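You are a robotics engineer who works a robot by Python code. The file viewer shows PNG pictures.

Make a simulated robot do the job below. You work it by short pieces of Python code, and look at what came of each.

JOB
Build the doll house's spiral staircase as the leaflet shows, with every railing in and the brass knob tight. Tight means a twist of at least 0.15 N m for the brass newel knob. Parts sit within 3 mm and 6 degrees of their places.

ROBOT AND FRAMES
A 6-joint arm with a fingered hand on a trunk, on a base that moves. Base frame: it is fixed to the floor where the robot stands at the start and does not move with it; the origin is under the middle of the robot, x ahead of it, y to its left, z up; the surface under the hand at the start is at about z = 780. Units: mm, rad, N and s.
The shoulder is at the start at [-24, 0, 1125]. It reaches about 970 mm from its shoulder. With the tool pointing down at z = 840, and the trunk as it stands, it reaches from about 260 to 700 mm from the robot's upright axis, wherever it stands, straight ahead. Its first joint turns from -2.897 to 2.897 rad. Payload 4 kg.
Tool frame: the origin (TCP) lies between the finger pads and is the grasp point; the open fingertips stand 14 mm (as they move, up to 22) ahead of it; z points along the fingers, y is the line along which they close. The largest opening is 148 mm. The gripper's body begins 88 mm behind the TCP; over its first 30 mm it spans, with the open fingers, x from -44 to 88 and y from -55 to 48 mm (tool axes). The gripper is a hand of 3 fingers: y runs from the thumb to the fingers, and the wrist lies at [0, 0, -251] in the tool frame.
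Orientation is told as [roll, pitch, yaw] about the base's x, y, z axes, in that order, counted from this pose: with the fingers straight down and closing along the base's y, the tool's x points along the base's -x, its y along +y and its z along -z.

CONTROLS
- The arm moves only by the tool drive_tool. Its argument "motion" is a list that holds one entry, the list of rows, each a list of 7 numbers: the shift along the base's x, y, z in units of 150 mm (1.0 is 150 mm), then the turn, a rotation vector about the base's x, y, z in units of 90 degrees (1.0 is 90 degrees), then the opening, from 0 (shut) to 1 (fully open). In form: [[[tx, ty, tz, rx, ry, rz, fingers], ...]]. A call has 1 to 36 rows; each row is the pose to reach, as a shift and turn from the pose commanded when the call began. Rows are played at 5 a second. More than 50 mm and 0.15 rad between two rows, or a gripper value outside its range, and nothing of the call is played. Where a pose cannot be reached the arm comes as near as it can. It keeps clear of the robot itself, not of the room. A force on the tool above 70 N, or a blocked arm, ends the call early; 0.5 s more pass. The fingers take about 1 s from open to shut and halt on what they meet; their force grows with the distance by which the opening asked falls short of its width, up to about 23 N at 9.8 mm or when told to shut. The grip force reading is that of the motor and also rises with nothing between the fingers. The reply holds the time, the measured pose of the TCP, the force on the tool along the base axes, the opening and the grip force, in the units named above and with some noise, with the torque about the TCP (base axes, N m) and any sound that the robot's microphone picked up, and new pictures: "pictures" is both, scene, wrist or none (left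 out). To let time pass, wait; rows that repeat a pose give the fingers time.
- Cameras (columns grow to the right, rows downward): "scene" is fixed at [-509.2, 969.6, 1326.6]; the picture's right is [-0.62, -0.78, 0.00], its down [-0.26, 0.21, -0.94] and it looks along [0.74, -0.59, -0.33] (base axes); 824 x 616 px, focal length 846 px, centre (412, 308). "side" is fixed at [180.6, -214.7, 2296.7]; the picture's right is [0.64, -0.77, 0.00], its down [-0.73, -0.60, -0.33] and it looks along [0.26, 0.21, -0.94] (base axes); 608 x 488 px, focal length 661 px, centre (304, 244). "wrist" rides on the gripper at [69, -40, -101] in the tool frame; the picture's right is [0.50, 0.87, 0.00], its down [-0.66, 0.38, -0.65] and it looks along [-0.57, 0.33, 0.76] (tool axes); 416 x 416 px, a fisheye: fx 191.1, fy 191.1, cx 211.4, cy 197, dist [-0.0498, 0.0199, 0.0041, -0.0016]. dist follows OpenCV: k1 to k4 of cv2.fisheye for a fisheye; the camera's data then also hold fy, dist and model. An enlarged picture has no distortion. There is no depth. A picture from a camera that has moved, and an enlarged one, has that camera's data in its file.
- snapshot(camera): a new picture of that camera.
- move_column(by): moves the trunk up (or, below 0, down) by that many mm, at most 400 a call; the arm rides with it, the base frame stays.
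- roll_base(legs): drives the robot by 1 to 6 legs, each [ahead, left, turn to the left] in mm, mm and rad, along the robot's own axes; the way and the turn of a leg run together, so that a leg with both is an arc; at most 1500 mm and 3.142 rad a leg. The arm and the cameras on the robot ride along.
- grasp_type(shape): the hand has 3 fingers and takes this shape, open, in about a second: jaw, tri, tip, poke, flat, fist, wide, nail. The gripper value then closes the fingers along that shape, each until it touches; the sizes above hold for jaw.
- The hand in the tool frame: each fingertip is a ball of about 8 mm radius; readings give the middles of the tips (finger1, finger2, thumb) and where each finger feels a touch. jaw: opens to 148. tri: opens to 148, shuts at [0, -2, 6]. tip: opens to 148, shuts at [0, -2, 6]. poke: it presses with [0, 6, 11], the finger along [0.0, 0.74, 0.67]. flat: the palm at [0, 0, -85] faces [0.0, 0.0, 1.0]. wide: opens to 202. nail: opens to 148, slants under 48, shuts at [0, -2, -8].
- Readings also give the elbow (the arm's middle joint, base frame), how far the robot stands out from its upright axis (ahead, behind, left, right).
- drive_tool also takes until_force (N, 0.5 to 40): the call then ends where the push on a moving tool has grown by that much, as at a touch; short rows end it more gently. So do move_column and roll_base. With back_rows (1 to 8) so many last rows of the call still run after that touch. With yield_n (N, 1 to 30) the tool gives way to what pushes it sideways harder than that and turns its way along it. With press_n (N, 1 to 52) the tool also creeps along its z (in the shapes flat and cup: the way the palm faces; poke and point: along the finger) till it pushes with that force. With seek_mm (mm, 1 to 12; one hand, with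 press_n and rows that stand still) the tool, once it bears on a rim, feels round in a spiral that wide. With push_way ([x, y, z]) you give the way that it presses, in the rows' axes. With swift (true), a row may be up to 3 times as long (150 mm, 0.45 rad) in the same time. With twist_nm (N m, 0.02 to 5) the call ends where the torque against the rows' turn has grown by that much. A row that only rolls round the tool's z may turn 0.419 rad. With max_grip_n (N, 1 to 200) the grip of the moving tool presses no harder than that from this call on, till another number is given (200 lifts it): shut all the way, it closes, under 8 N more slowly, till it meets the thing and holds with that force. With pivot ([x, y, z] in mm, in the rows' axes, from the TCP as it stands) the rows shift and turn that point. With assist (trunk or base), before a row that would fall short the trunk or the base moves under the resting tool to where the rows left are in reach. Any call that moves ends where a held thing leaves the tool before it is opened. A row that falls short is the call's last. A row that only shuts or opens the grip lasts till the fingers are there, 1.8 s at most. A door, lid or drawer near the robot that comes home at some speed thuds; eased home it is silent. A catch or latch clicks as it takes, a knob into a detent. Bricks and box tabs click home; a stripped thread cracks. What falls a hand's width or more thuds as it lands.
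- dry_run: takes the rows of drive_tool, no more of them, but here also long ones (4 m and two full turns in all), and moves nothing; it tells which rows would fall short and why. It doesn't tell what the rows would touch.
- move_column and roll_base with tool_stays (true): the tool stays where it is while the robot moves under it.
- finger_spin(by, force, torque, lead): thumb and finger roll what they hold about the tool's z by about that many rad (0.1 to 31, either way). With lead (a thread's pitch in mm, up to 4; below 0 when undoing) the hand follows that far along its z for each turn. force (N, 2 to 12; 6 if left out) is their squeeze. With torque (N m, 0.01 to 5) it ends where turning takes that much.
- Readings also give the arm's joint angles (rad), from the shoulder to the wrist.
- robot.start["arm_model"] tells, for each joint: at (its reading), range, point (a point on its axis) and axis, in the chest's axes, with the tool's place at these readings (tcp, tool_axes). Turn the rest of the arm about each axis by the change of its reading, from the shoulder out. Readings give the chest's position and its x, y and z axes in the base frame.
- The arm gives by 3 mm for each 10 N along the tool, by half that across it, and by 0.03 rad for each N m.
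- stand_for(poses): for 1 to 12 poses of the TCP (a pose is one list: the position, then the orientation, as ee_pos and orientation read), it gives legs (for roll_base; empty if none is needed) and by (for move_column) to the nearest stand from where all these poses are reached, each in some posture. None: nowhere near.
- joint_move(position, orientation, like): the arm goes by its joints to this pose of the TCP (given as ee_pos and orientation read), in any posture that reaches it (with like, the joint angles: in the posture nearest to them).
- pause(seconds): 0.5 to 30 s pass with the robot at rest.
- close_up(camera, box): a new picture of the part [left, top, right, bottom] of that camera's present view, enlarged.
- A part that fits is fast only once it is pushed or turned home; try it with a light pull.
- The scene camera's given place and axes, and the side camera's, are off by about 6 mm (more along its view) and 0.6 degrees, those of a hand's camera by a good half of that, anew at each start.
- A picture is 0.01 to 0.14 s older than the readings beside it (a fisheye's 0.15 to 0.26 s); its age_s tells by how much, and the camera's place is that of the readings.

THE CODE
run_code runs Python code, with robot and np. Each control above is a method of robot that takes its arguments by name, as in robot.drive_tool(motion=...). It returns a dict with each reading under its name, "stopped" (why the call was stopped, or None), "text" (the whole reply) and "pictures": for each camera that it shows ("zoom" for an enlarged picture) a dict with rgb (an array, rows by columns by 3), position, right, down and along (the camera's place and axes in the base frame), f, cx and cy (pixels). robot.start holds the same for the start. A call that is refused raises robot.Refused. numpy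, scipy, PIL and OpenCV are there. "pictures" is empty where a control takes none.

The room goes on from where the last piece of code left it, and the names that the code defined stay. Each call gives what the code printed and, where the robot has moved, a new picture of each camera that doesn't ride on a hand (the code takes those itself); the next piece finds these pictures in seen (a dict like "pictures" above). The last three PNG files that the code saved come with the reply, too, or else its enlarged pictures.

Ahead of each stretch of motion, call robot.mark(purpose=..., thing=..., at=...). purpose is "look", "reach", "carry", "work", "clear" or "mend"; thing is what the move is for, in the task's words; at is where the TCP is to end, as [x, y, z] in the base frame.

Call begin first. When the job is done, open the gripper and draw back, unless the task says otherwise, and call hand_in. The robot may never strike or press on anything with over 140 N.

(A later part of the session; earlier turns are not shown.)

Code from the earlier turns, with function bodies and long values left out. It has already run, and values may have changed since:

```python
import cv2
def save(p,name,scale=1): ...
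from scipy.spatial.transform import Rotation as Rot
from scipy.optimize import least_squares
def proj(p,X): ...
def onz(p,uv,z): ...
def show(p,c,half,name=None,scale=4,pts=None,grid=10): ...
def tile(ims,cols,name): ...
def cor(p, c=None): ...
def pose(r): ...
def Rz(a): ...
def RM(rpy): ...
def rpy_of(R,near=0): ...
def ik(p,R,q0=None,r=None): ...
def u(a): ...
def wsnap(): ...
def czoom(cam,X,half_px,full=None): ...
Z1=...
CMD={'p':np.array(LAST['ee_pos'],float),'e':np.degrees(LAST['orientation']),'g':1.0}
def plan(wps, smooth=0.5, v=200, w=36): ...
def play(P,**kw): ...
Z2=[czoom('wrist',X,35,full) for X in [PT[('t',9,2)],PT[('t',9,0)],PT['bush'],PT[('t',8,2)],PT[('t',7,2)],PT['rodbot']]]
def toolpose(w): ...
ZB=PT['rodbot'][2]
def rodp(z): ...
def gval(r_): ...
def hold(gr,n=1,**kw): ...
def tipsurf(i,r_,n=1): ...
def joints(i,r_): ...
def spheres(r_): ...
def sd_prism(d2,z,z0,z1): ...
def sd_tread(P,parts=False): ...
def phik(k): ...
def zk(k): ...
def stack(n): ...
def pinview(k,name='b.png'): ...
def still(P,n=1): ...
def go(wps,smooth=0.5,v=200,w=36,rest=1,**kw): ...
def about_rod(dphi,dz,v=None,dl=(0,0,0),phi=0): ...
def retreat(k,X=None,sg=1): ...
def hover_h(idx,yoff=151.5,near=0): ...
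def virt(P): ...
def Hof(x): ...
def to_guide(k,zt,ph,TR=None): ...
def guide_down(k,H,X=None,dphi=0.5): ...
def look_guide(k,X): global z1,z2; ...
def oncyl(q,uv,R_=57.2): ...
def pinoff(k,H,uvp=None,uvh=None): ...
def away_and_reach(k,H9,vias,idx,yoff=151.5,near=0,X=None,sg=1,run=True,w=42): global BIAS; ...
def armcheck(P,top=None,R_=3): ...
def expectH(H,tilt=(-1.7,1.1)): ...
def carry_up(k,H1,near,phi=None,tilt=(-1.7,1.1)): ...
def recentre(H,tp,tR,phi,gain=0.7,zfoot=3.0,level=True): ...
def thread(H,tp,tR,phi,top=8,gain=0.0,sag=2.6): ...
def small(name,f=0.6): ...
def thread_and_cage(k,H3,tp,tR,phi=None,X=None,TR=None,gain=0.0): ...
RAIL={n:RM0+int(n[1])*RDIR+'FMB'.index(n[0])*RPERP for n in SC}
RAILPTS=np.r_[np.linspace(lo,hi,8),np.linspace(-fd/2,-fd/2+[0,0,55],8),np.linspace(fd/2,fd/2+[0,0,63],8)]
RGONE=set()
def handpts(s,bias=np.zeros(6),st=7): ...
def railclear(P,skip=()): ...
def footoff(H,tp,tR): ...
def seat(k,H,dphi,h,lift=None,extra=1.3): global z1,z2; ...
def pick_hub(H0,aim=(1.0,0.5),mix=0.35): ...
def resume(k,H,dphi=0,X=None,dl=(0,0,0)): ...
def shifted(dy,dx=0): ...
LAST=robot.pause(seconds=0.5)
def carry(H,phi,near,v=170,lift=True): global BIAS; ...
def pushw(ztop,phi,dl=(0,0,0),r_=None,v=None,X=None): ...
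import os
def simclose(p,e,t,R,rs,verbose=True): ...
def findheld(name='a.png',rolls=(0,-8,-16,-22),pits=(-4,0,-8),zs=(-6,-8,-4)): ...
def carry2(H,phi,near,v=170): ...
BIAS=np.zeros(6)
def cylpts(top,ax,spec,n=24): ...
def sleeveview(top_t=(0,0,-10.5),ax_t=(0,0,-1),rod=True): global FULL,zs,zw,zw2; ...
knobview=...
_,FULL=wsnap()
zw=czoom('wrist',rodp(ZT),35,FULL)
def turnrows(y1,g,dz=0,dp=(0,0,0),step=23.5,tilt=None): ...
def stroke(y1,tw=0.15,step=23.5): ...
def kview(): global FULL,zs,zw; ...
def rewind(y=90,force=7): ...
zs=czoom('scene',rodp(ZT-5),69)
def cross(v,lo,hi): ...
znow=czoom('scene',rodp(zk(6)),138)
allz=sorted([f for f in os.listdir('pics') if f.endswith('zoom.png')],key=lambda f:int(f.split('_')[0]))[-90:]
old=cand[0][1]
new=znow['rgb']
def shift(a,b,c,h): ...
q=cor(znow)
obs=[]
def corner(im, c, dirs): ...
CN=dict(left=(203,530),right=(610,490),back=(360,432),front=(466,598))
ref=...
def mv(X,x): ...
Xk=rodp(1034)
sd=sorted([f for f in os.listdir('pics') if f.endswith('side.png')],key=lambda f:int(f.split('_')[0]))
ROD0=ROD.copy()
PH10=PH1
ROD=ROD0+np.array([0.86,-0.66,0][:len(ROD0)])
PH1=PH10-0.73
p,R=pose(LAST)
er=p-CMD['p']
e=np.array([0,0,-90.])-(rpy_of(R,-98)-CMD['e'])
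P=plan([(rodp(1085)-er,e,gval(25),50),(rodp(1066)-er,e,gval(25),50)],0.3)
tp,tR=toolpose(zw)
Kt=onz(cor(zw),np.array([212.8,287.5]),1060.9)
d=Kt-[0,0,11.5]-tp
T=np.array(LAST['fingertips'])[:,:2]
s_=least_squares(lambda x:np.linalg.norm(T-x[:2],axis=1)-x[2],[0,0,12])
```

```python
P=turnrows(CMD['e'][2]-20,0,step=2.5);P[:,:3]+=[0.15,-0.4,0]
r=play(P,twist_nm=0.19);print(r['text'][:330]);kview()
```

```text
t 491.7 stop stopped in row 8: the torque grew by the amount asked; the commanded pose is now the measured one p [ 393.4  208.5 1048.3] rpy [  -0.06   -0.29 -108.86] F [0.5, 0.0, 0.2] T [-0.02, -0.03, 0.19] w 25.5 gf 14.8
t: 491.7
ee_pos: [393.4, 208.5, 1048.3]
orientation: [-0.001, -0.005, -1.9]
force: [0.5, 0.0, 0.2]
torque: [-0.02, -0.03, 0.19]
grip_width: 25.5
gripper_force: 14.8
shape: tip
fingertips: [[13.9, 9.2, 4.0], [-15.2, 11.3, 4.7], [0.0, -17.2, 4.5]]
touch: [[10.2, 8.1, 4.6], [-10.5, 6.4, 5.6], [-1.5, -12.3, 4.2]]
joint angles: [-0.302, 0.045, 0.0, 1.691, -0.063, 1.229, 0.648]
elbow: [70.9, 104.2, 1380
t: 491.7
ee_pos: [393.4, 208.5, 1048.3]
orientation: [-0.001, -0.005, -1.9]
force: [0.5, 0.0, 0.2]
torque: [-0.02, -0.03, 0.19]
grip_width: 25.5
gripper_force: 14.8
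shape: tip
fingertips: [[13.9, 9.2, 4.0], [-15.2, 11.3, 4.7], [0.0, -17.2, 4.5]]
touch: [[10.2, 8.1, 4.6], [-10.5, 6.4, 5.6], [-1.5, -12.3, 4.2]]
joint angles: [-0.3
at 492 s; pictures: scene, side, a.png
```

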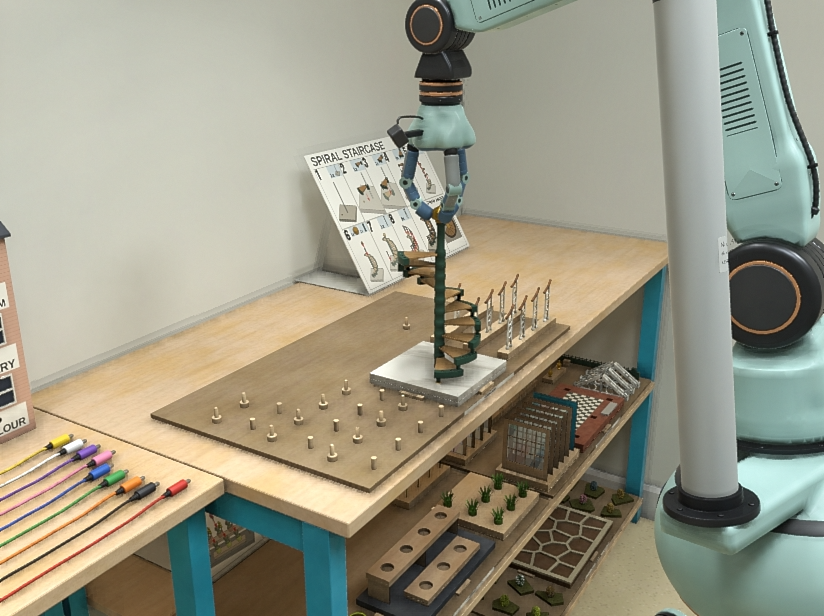

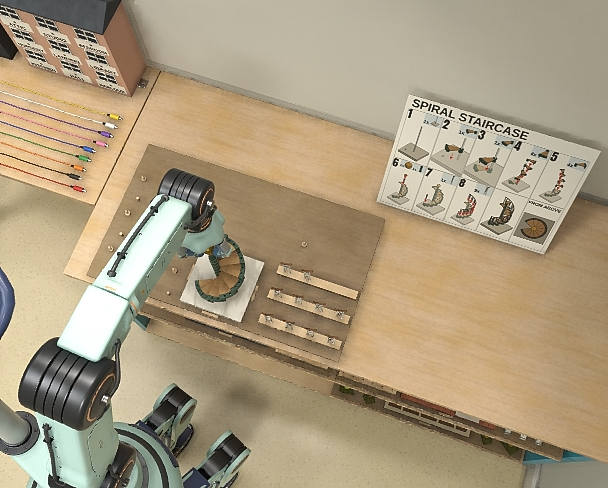

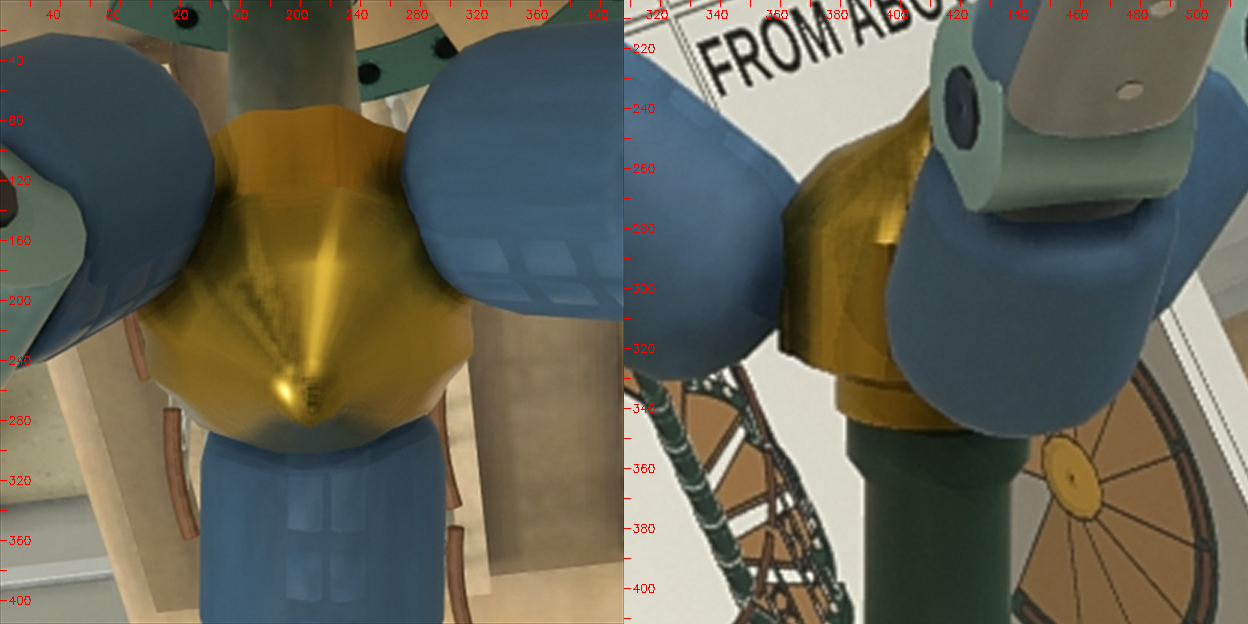

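```python
robot.mark(purpose='clear',thing='brass knob',at=rodp(1085).tolist())
c=np.r_[CMD['p'],CMD['e']]
play(np.array([np.r_[c+[0,0,0,0,0,5],gval(24)]]));print(LAST.get('touch'),LAST['fingertips'])
print({k:v.round(1) for k,v in RAIL.items()},RAILPTS.shape)
tile([czoom('scene',RAIL['F0']+[0,0,35],69)['rgb'],czoom('side',RAIL['F0']+[0,0,35],50.6)['rgb']],2,'a.png')
```

```text
t 492.4 stop None p [ 393.3  208.2 1048.6] rpy [  -0.11   -0.11 -103.99] F [0.2, 0.1, -0.4] T [0.02, 0.0, -0.02] w 29.3 gf 0.0
  err [-0.1 -0.3  0.3] [-0.06  0.17 -0.13] q [-0.302, 0.045, 0.0, 1.691, -0.063, 1.229, 0.562]
None [[16.8, 9.9, 4.1], [-16.4, 11.8, 4.1], [-0.3, -20.2, 5.0]]
{'F0': array([391. ,  63.4, 804.8]), 'F1': array([408.4,  16.3, 804.8]), 'F2': array([425.8, -30.7, 804.8]), 'F3': array([443.2, -77.7, 804.8]), 'M0': array([449.4,  84.8, 804.8]), 'M1': array([466.7,  37.8, 804.8]), 'M2': array([484.1,  -9.2, 804.8]), 'M3': array([501.5, -56.2, 804.8]), 'B0': array([507.7, 106.4, 804.8]), 'B1': array([525.1,  59.3, 804.8])} (24, 3)
at 492 s; pictures: scene, side, a.png
```

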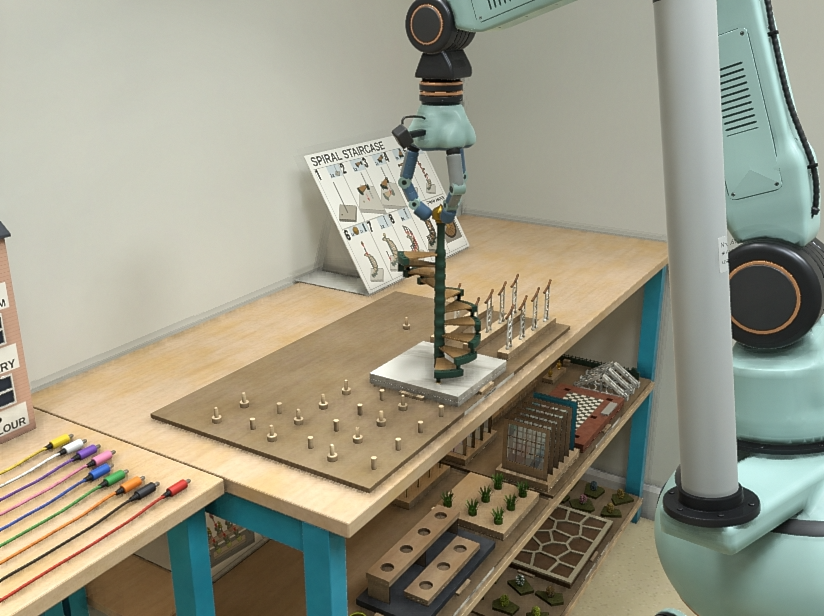

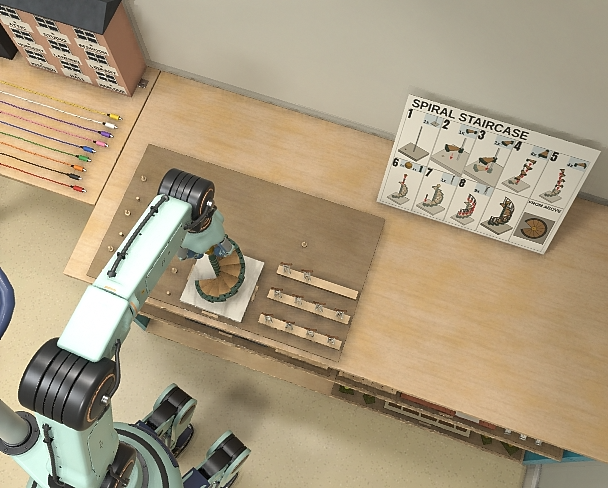

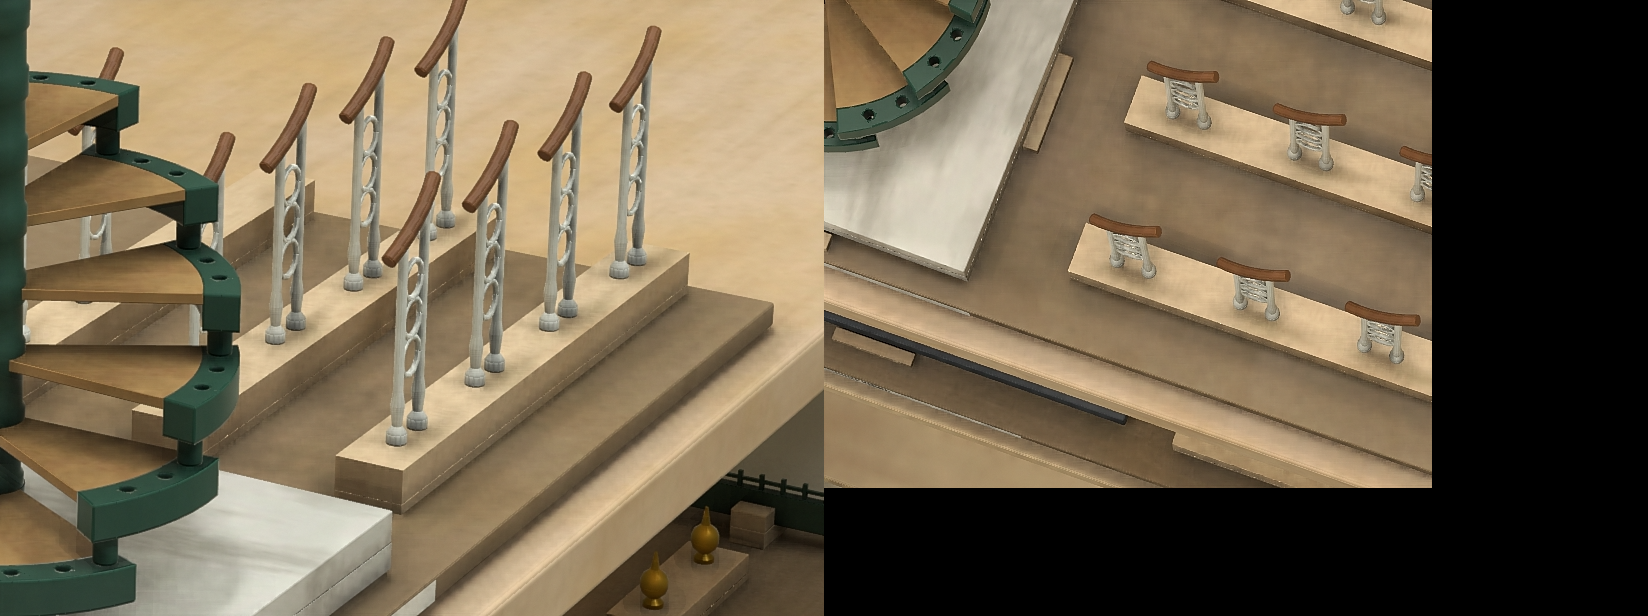

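```python
zs=czoom('scene',RAIL['F0']+[0,0,33],69);zd=czoom('side',RAIL['F0']+[0,0,33],50.6)
tile([show(zs,(412,308),(50,150),None,4,None,10),show(zd,(304,244),(50,50),None,9,None,10)],2,'a.png')
z=robot.close_up(camera='scene',box=[335,205,473,308])['pictures']['zoom'];save(z,'b.png',2.2)
z=robot.close_up(camera='side',box=[400,165,501,246])['pictures']['zoom'];save(z,'c.png',2.6)
```

```text
at 492 s; pictures: a.png, b.png, c.png
```

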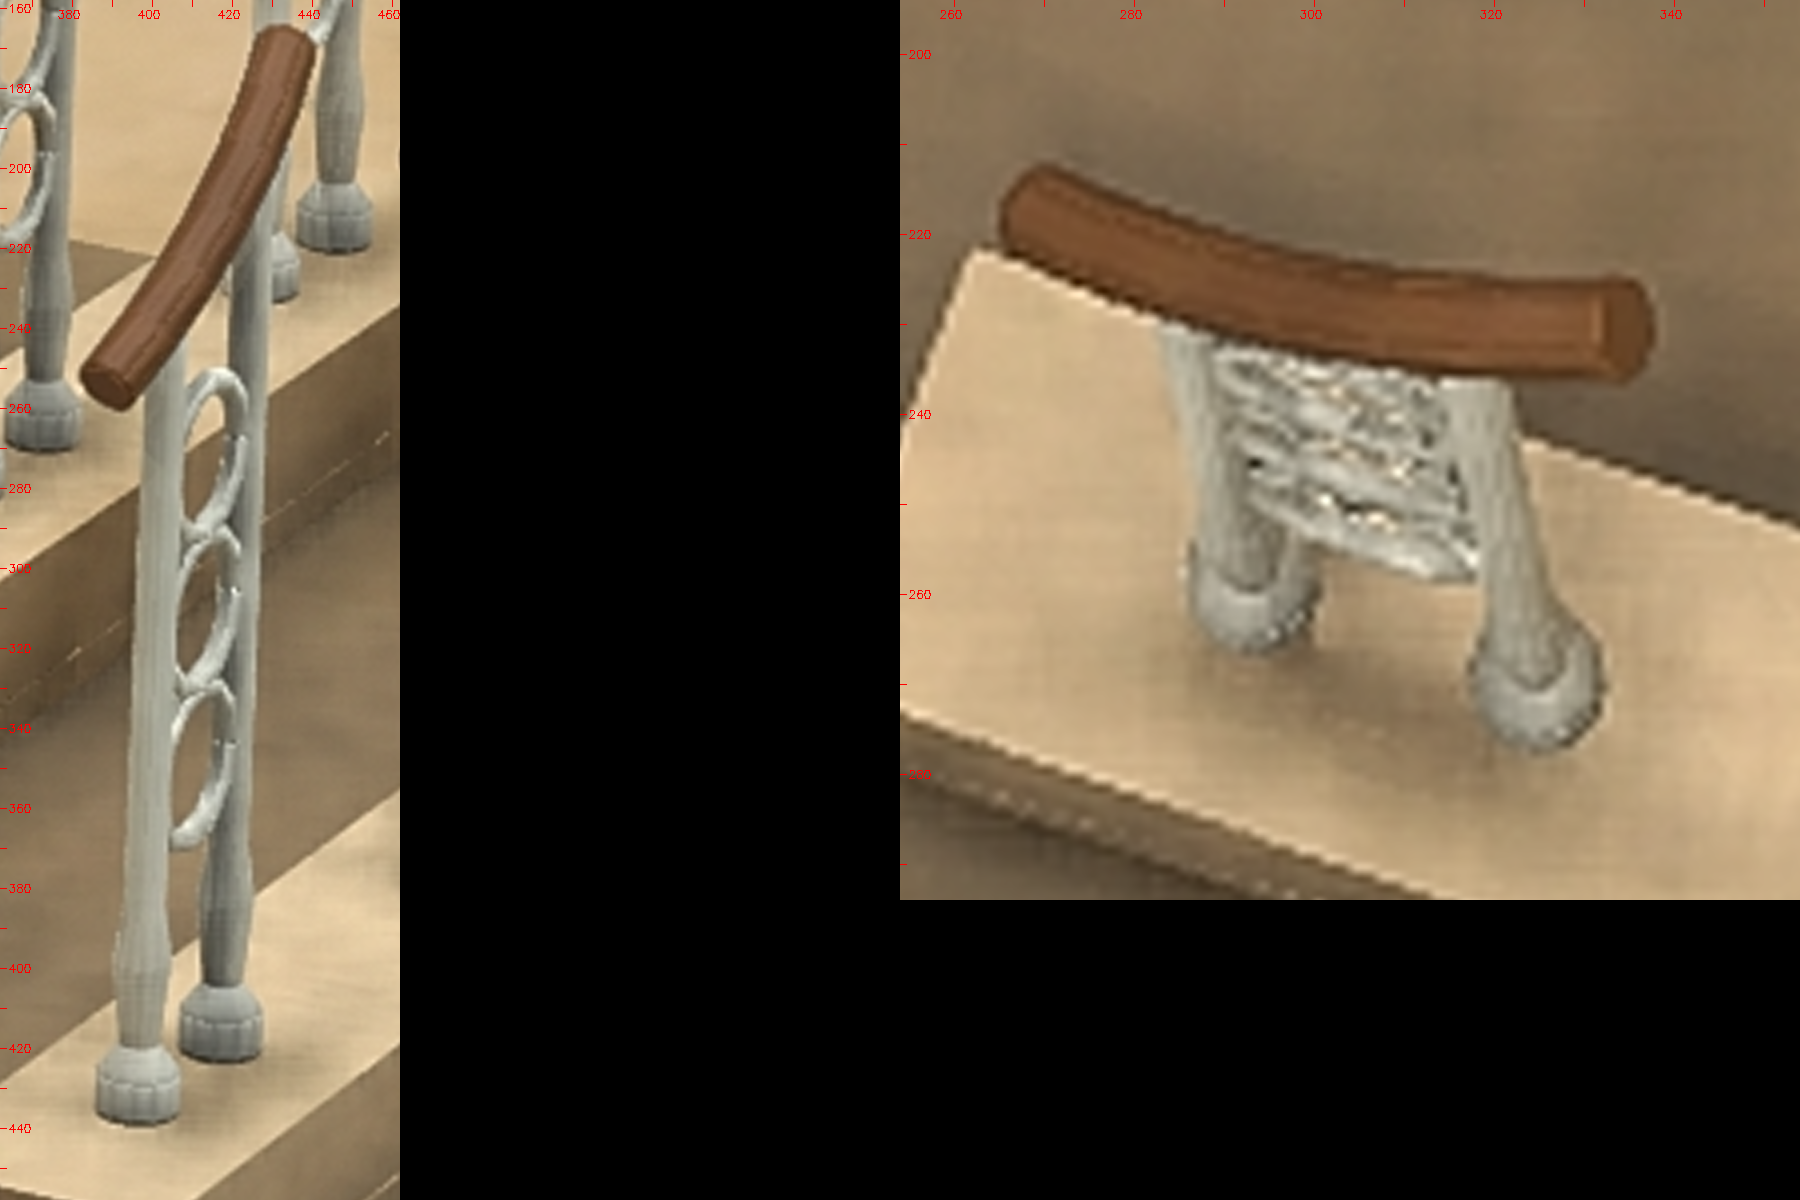

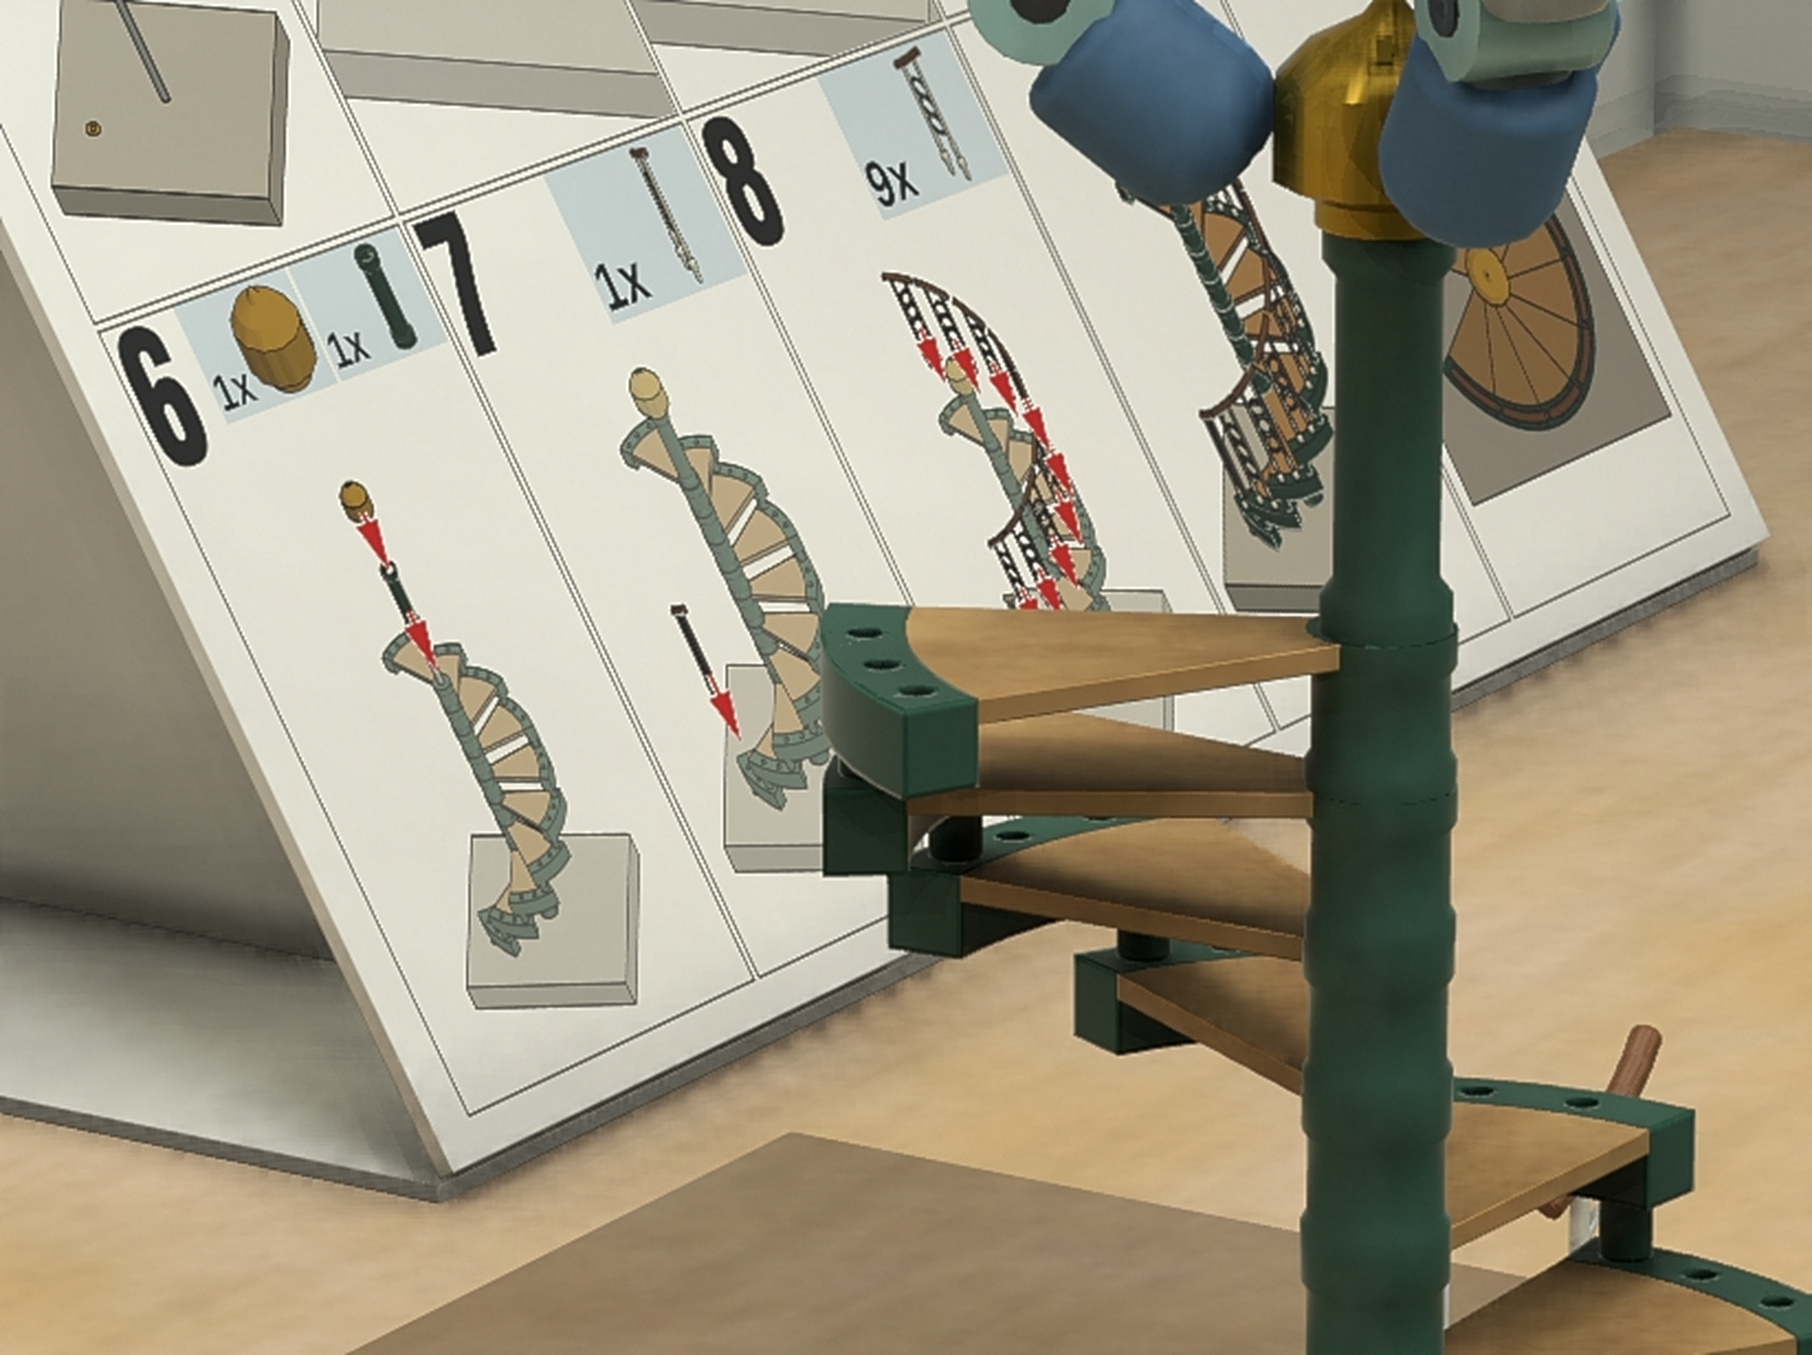

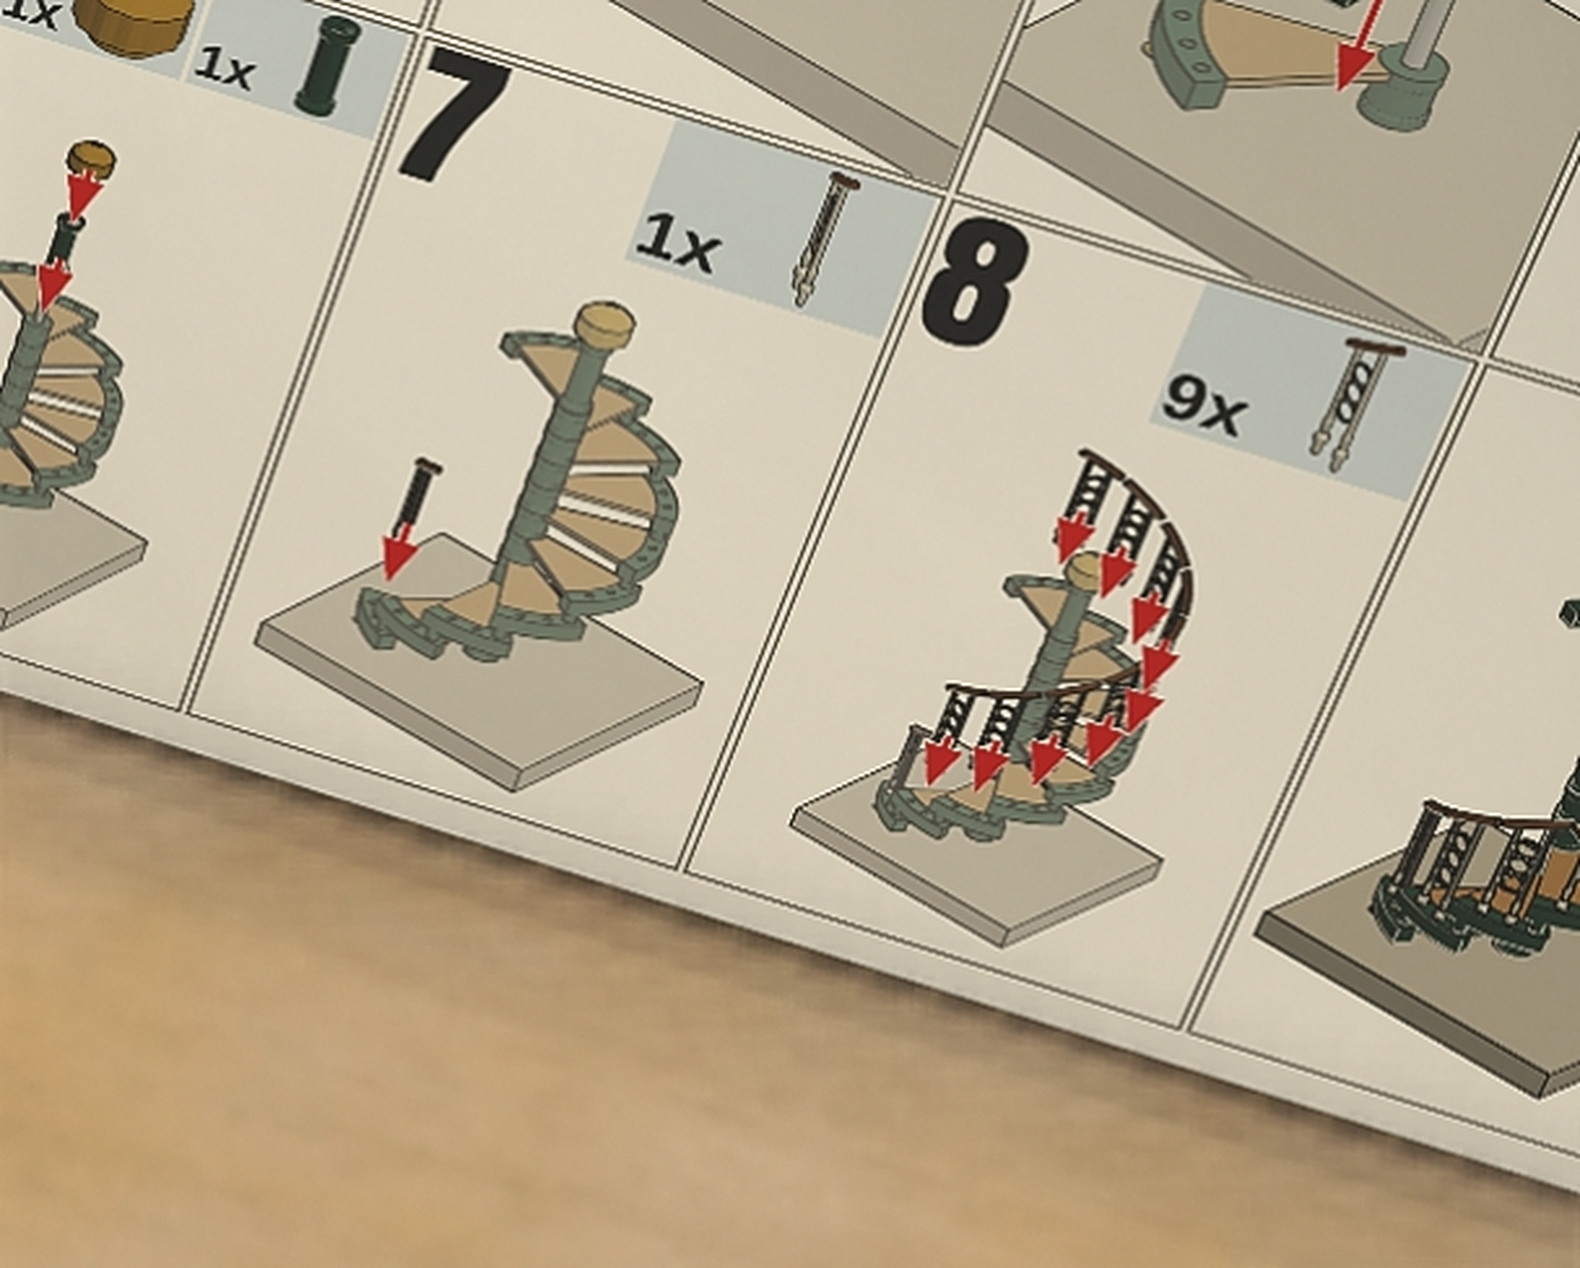

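```python
print(RAILPTS.round(1).tolist())
print([f for f in allz[:]][:3])
# earlier enlargements in which a finger is seen side-on
for f in sorted([f for f in os.listdir('pics') if f.endswith('zoom.png')],key=lambda f:int(f.split('_')[0]))[-330:]:
    pass
tp,tR=toolpose(wsnap()[1]);z=czoom('scene',tp+[0,0,55],110);q=cor(z)
C,rad=spheres(20.0);A=C@tR.T+tp;im=show(z,(412,308),(300,308),None,1.6,None,20)
for a,r_ in zip(A,rad):
    uv=proj(q,a);rr=r_*q['f']/((a-q['position'])@q['along']);cv2.circle(im,(int((uv[0]-112)*1.6),int(uv[1]*1.6)),int(rr*1.6),(255,0,255),1,cv2.LINE_AA)
tile([im],1,'a.png')
```

```text
[[-3.7, 13.2, 52.5], [-2.3, 9.6, 54.8], [-0.9, 6.1, 57.1], [0.4, 2.5, 59.3], [1.8, -1.1, 61.6], [3.2, -4.7, 63.9], [4.5, -8.3, 66.2], [5.9, -11.9, 68.5], [-2.3, 6.1, -0.0], [-2.3, 6.1, 7.8], [-2.3, 6.1, 15.7], [-2.3, 6.1, 23.6], [-2.3, 6.1, 31.4], [-2.3, 6.1, 39.3], [-2.3, 6.1, 47.1], [-2.3, 6.1, 55.0], [2.3, -6.1, 0.0], [2.3, -6.1, 9.0], [2.3, -6.1, 18.0], [2.3, -6.1, 27.0], [2.3, -6.1, 36.0], [2.3, -6.1, 45.0], [2.3, -6.1, 54.0], [2.3, -6.1, 63.0]]
['1202_zoom.png', '1203_zoom.png', '1204_zoom.png']
at 492 s; pictures: a.png
```

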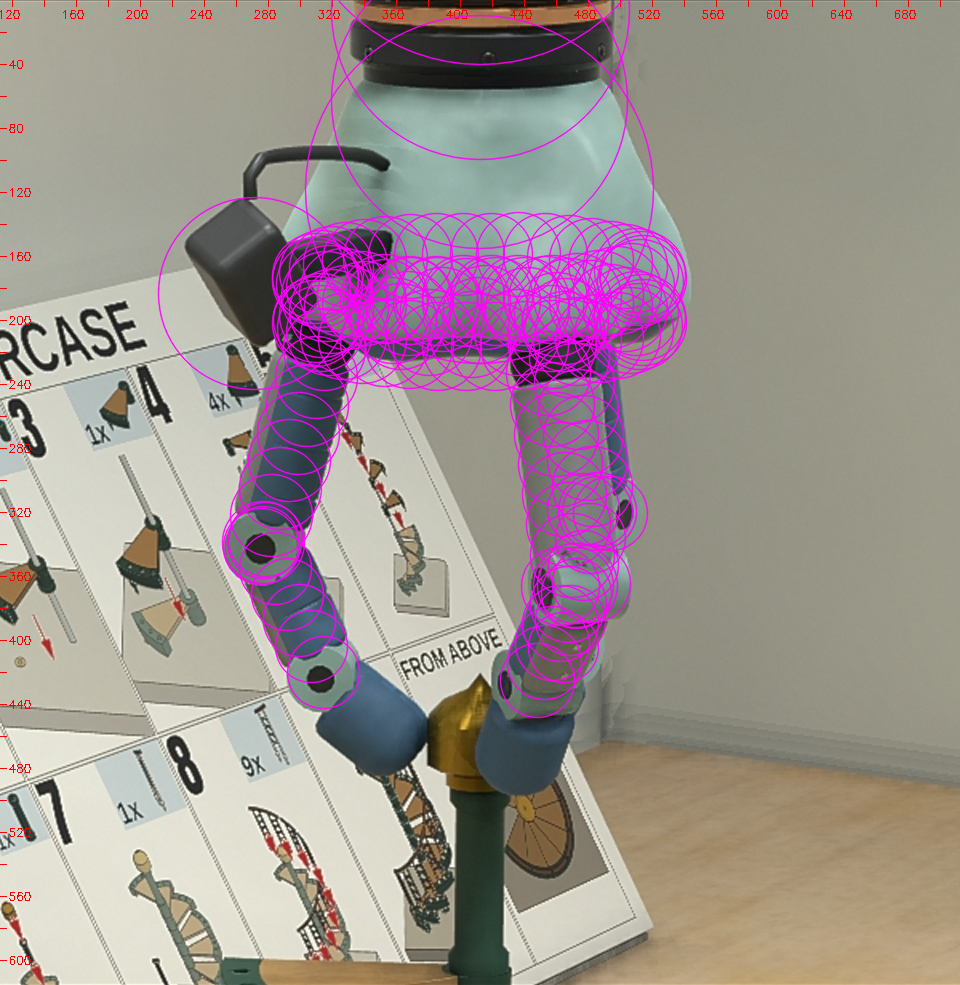

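```python
for r_ in (10,14,17,20): print(r_,[[(round(float(np.hypot(*p[:2])),1),round(float(p[2]),1)) for p in joints(i,r_)] for i in (1,2)])
ZR=802.0
def hrail(y): return np.stack([0.4-y**2/114.4,y,63.4+0.597*y],-1)
def railmodel():
    S=[(p,2.1) for p in hrail(np.linspace(-13.4,13.4,19))]
    for sg,top in((-1,59.5),(1,67.2)):
        S+=[(np.array([0,6.475*sg,z]),1.35) for z in np.arange(6,top,1.2)]+[(np.array([0,6.475*sg,2.2]),2.9)]+[(np.array([0,6.475*sg,z]),1.7) for z in(-1,-2.5,-4.5)]
    return np.array([s[0] for s in S]),np.array([s[1] for s in S])
RC,RR=railmodel()
def rseat(k): return rodp(zk(k))+56.83*u(phik(k)-2.5),phik(k)-2.5
def rrack(n): return np.r_[RAIL[n][:2],ZR],200.7
def sd_col(A):
    r_=np.hypot(*(A-ROD)[:,:2].T);z=A[:,2]
    return np.minimum.reduce([sd_prism(r_-8.45,z,ZB,zk(10)),sd_prism(r_-7.5,z,zk(10),1034),sd_prism(r_-12.9,z,1038.5,1053),sd_prism(r_-5,z,1050,1061)])
def handat(p,R,r_,st=5):
    V=np.concatenate([tipsurf(i,r_)[::st] for i in range(3)]);C,rad=spheres(r_)
    return np.r_[V,C]@R.T+p,np.r_[np.zeros(len(V)),rad]
def sd_rail(A,t,psi,Rr=None):
    L=(A-t)@(Rz(psi) if Rr is None else Rr);return (np.linalg.norm(L[:,None]-RC[None],axis=2)-RR).min(1)
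def grasp_local(lean,yoff=150,xa=3.75,zc=47.4):
    # the tool in the railing's frame; the tips' middle plane crosses the axis at (xa,0,zc)
    R=Rot.from_euler('y',lean,degrees=True).as_matrix()@RM([0,0,yoff]);return np.array([xa,0,zc])-R@[0,0,4.7],R
for yoff,xa,nm in((150,3.75,'finger2 inside'),(-90,3.75,'thumb inside'),(90,-3.75,'thumb outside')):
    for lean in (2,6,10,14):
        out=[]
        for k in range(1,11):
            t,psi=rseat(k);p,R=grasp_local(lean,yoff,xa);A,rad=handat(t+Rz(psi)@p,Rz(psi)@R,10,9)
            out.append(((sd_col(A)-rad).min(),min((sd_tread((A-rodp(z))@Rz(ph))-rad).min() for z,ph in stack(10)),(sd_rail(A,*rseat(k-1))-rad).min()))
        out=np.array(out);print(nm,lean,'col',out[:,0].round(1),'tread',out[:,1].min().round(1),'prev',out[1:,2].min().round(1))
```

```text
10 [[(26.4, -12.3), (41.0, -41.3), (36.0, -88.0)], [(20.6, -15.3), (41.0, -41.3), (36.0, -88.0)]]
14 [[(30.6, -12.0), (45.0, -41.8), (36.0, -88.0)], [(24.9, -15.8), (45.0, -41.8), (36.0, -88.0)]]
17 [[(33.7, -11.7), (48.0, -42.2), (36.0, -88.0)], [(28.2, -16.2), (48.0, -42.2), (36.0, -88.0)]]
20 [[(36.8, -11.5), (51.0, -42.5), (36.0, -88.0)], [(31.5, -16.5), (51.0, -42.5), (36.0, -88.0)]]
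finger2 inside 2 col [ 3.1  3.1  3.1  3.1  3.2  2.5  0.1 -1.4  3.8 11.4] tread 3.1 prev 3.4
finger2 inside 6 col [ 6.5  6.5  6.5  6.5  7.4  7.2  3.4  2.   7.6 13.7] tread 6.5 prev 3.4
finger2 inside 10 col [10.  10.  10.  10.  11.  11.   6.3  5.6 10.8 16.1] tread 10.0 prev 3.5
finger2 inside 14 col [13.8 13.8 13.8 13.8 14.7 14.7  9.5  9.4 14.  18. ] tread 13.8 prev 3.6
thumb inside 2 col [ 3.1  3.1  3.1  3.1  3.2  2.5  0.1 -1.4  4.7 15.6] tread 3.1 prev 3.4
thumb inside 6 col [ 6.5  6.5  6.5  6.5  7.4  7.2  3.4  2.   8.8 18.5] tread 6.5 prev 3.4
thumb inside 10 col [10.  10.  10.  10.  11.  11.   6.3  5.6 12.7 21.3] tread 10.0 prev 3.5
thumb inside 14 col [13.8 13.8 13.8 13.8 14.7 14.7  9.5  9.4 16.5 22.6] tread 13.8 prev 3.6
thumb outside 2 col [ 0.1  1.   1.1 -4.  -4.3  2.6 15.2 23.6 25.1 23.3] tread 0.1 prev -1.6
thumb outside 6 col [ 7.3  8.2  8.2  3.9  2.8  8.5 21.2 25.9 25.8 24. ] tread 7.3 prev -1.5
thumb outside 10 col [14.5 15.5 15.5 11.1 10.1 15.1 27.5 28.4 26.2 24.8] tread 14.5 prev -1.4
thumb outside 14 col [21.9 22.8 22.8 17.9 17.4 21.9 30.  30.9 26.7 25.5] tread 15.3 prev -1.1
at 492 s; pictures: none, as the robot has not moved
```

```python
print([j['range'] for j in robot.start['arm_model']['joints']] if 'joints' in robot.start['arm_model'] else robot.start['arm_model'])
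def tool_on(t,psi,lean=5,xa=3.75,zc=47.4,near=0,dz=0):
    p,R=grasp_local(lean,150,xa,zc);return t+Rz(psi)@p+[0,0,dz],rpy_of(Rz(psi)@R,near)
YN={1:-58,2:-28,3:2,4:32,5:62,6:92,7:-238,8:-208,9:-178,10:-148}
q0=np.array(LAST['joint angles'])
for sh in (0,45):
  for k in range(1,11):
    t,psi=rseat(k);out=[]
    for dz in (0,15):
        p,e=tool_on(t,psi,6,near=YN[k],dz=dz);q=q0.copy();q[6]=1.53-np.radians(e[2]+160);q,res=ik(p+[0,sh,0],RM(e),q);out.append(q)
    if sh==0 or k in(6,7): print(sh,k,p.round(0),e.round(0),out[0].round(2),out[1][6].round(2))
for n in RAIL:
    p,e=tool_on(*rrack(n),3);q=q0.copy();q[6]=-1.2;q,res=ik(p,RM(e),q);print(n,q.round(2),round(res,1))
```

```text
{'at': [-0.28623, -0.01117, 0.0, 2.1595, -0.04904, 0.86656, -1.25507], 'range': [[-2.86234, 2.86234], [-1.46608, 2.05949], [0.0, 0.0], [0.03491, 2.56563], [-2.86234, 2.86234], [-2.00713, 2.00713], [-3.00197, 3.00197]], 'point': [[30.0, 0.0, -167.5], [30.0, 0.0, 0.0], [28.8, -0.4, 112.3], [62.4, 9.6, 374.8], [171.2, 41.6, 346.3], [360.1, 97.2, 218.0], [369.4, 97.2, 148.6]], 'axis': [[0.0, 0.0, -1.0], [-0.2824, 0.9593, 0.0], [0.0, 0.0, 0.0], [-0.2824, 0.9593, 0.0], [0.8038, 0.2366, -0.5459], [-0.3077, 0.9506, -0.0411], [0.1323, 0.0, -0.9912]], 'slides': [False, False, False, False, False, False, False], 'tcp': [393.3, 97.2, -30.5], 'tool_axes': [[-0.9912, 0.0001, -0.1323], [0.0001, 1.0, 0.0], [0.1323, 0.0, -0.9912]]}
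0 1 [340. 237. 893.] [  3.  -5. -58.] [-0.44  0.14  0.    2.15 -0.27  0.64  0.09] 0.07
0 2 [333. 206. 911.] [  3.  -5. -28.] [-0.34  0.04  0.    2.21 -0.16  0.62 -0.63] -0.63
0 3 [342. 175. 929.] [ 3. -5.  2.] [-0.21  0.01  0.    2.18 -0.01  0.67 -1.4 ] -1.4
0 4 [365. 154. 947.] [ 3. -5. 32.] [-0.11  0.04  0.    2.07  0.09  0.79 -2.08] -2.08
0 5 [396. 147. 965.] [ 3. -5. 62.] [-0.08  0.11  0.    1.91  0.11  0.94 -2.64] -2.64
0 6 [426. 156. 983.] [ 3. -5. 92.] [-0.1   0.19  0.    1.72  0.08  1.09 -3.12] -3.12
0 7 [ 448.  179. 1001.] [   3.   -5. -238.] [-0.16  0.26  0.    1.56  0.03  1.22  2.73] 2.73
0 8 [ 455.  210. 1019.] [   3.   -5. -208.] [-0.25  0.3   0.    1.45 -0.03  1.31  2.31] 2.31
0 9 [ 446.  240. 1037.] [   3.   -5. -178.] [-0.34  0.29  0.    1.42 -0.09  1.36  1.9 ] 1.9
0 10 [ 423.  262. 1055.] [   3.   -5. -148.] [-0.43  0.23  0.    1.47 -0.15  1.36  1.48] 1.47
45 6 [426. 156. 983.] [ 3. -5. 92.] [-0.2   0.21  0.    1.7   0.07  1.09 -3.01] -3.01
45 7 [ 448.  179. 1001.] [   3.   -5. -238.] [-0.25  0.29  0.    1.52  0.02  1.23  2.82] 2.83
F0 [ 0.08  0.22  0.    2.08  0.06  0.61 -1.54] 0.0
F1 [ 0.19  0.27  0.    2.    0.1   0.65 -1.67] 0.0
F2 [ 0.28  0.33  0.    1.9   0.13  0.7  -1.78] 0.0
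F3 [ 0.37  0.39  0.    1.78  0.15  0.76 -1.87] 0.0
M0 [ 0.02  0.33  0.    1.87  0.04  0.7  -1.46] 0.0
M1 [ 0.12  0.37  0.    1.8   0.07  0.74 -1.58] 0.0
M2 [ 0.21  0.43  0.    1.7   0.09  0.79 -1.68] 0.0
M3 [ 0.29  0.49  0.    1.58  0.11  0.85 -1.76] 0.0
B0 [-0.02  0.45  0.    1.64  0.02  0.81 -1.4 ] 0.0
B1 [ 0.07  0.5   0.    1.57  0.05  0.85 -1.5 ] 0.0
at 492 s; pictures: none, as the robot has not moved
```

```python
RDONE=[]
def worldclear(P,held=None,skip=(),sub=2,st=9):
    # least clearances along rows: hand to column, treads, set railings, rack railings; held railing to all of them
    Q=np.r_[[np.r_[CMD['p'],CMD['e'],CMD['g']]],P];out=[]
    fixed=[rseat(k) for k in RDONE];rack=[rrack(n) for n in RAIL if n not in RGONE and n not in skip]
    def sdr(A,L): 
        m=np.full(len(A),99.)
        for t,psi in L:
            near=np.linalg.norm(A-(t+[0,0,35]),axis=1)<110
            if near.any(): m[near]=np.minimum(m[near],sd_rail(A[near],t,psi))
        return m
    for k in range(1,len(Q)):
        m=[]
        for f in np.arange(1,sub+1)/sub:
            s=Q[k-1]+(Q[k]-Q[k-1])*f;R=RM(s[3:6]+BIAS[3:]);p=s[:3]+BIAS[:3];A,rad=handat(p,R,max(10,s[6]*74+8),st)
            tr=lambda A:np.min([sd_tread((A-rodp(z))@Rz(ph)) for z,ph in stack(10)],0)
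            row=[(sd_col(A)-rad).min(),(tr(A)-rad).min(),(sdr(A,fixed)-rad).min(),(sdr(A,rack)-rad).min()]
            if held is not None:
                B=p+(held[0]+RC@held[1].T)@R.T;row+=[(np.minimum(sd_col(B),tr(B))-RR).min(),(sdr(B,fixed+rack)-RR).min()]
            m.append(row)
        out.append(np.min(m,0))
    return np.minimum(np.array(out),99)
BIAS=np.zeros(6);LEAN=3;XA=4.2;RO=18.5
pg,eg=tool_on(*rrack('F0'),LEAN,XA,near=0)
p=CMD['p'].copy();e=CMD['e'].copy()
wps=[(p+[0,0,3],e,gval(24),8),(p+[0,0,36],e+[0,0,4],gval(24),70),(np.array([391,160,1085]),e+[0,0,25],gval(22)),(np.array([388,75,1010]),eg*[.6,.6,1]+[0,0,-25],gval(RO)),(pg+[0,1,70],eg,gval(RO)),(pg+[0,0,42],eg,gval(RO),80)]
P=plan(wps,0.45,w=42);c=worldclear(P);print(len(P),c.T.round(0));o,Q=armcheck(P)
```

```text
20 [[ 3.  3.  3.  3.  8. 12. 10. 10. 15. 19. 26. 35. 45. 59. 72. 80. 83. 87. 91. 92.]
 [46. 46. 49. 56. 66. 76. 81. 80. 76. 70. 70. 72. 76. 71. 66. 60. 60. 60. 59. 59.]
 [47. 47. 47. 47. 47. 47. 47. 47. 47. 47. 47. 47. 47. 47. 47. 47. 47. 47. 47. 47.]
 [47. 47. 47. 47. 47. 47. 47. 47. 47. 47. 47. 47. 47. 47. 47. 47. 42. 25. 16. 14.]]
  arm-rod 117.0 ik res 0.0 q min [-0.31 -0.02  0.    1.63 -0.06  0.72 -1.53] max [0.08 0.14 0.   2.04 0.06 1.32 0.56]
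at 492 s; pictures: none, as the robot has not moved
```

```python
play(P[:5]) if False else None
robot.mark(purpose='reach',thing='first railing',at=pg.tolist())
play(still(P))
def drawrail(im,q,t,Rr,c,half,scale,col=(255,0,255)):
    hx,hy=(half,half) if np.isscalar(half) else half
    o=np.array([int(c[0]-hx),int(c[1]-hy)])
    def line(Pts):
        uv=(proj(q,t+np.array(Pts,float)@Rr.T)-o)*scale-.5;cv2.polylines(im,[(uv*16).astype(np.int32)],False,col,1,cv2.LINE_AA,4)
    line(hrail(np.linspace(-13.4,13.4,10)))
    for sg,top in((-1,59.5),(1,67.2)):
        line([[0,6.475*sg,-5.5],[0,6.475*sg,top]]);line([2.9*u(a)+[0,6.475*sg,0] for a in range(0,361,20)])
    return im
def railview(t,Rr,name='a.png',extra=None):
    global FULL,Z1,Z2,ZS
    _,FULL=wsnap();Z1=czoom('wrist',t+Rr@[0,0,6],35,FULL);Z2=czoom('wrist',t+Rr@[0,0,55],35,FULL);ZS=czoom('scene',t+Rr@[0,0,30],69)
    ims=[drawrail(show(z,(208,208),(150,208),None,2,None if extra is None else proj(cor(z),extra),10),cor(z),t,Rr,(208,208),(150,208),2) for z in (Z1,Z2)]
    ims.append(drawrail(show(ZS,(412,308),(120,166),None,2.5,None if extra is None else proj(cor(ZS),extra),10),cor(ZS),t,Rr,(412,308),(120,166),2.5))
    tile(ims,3,name)
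t,psi=rrack('F0');railview(t,Rz(psi))
```

```text
t 496.8 stop None p [386.1  61.  896.9] rpy [ 1.38 -2.46 -9.74] F [-0.2, 0.5, 0.7] T [0.02, 0.02, 0.0] w 20.9 gf 0.0
  err [-0.79 -0.78  0.81] [-0.13  0.13 -0.41] q [0.082, 0.138, 0.0, 2.044, 0.052, 0.728, -1.522]
at 497 s; pictures: scene, side, a.png
```

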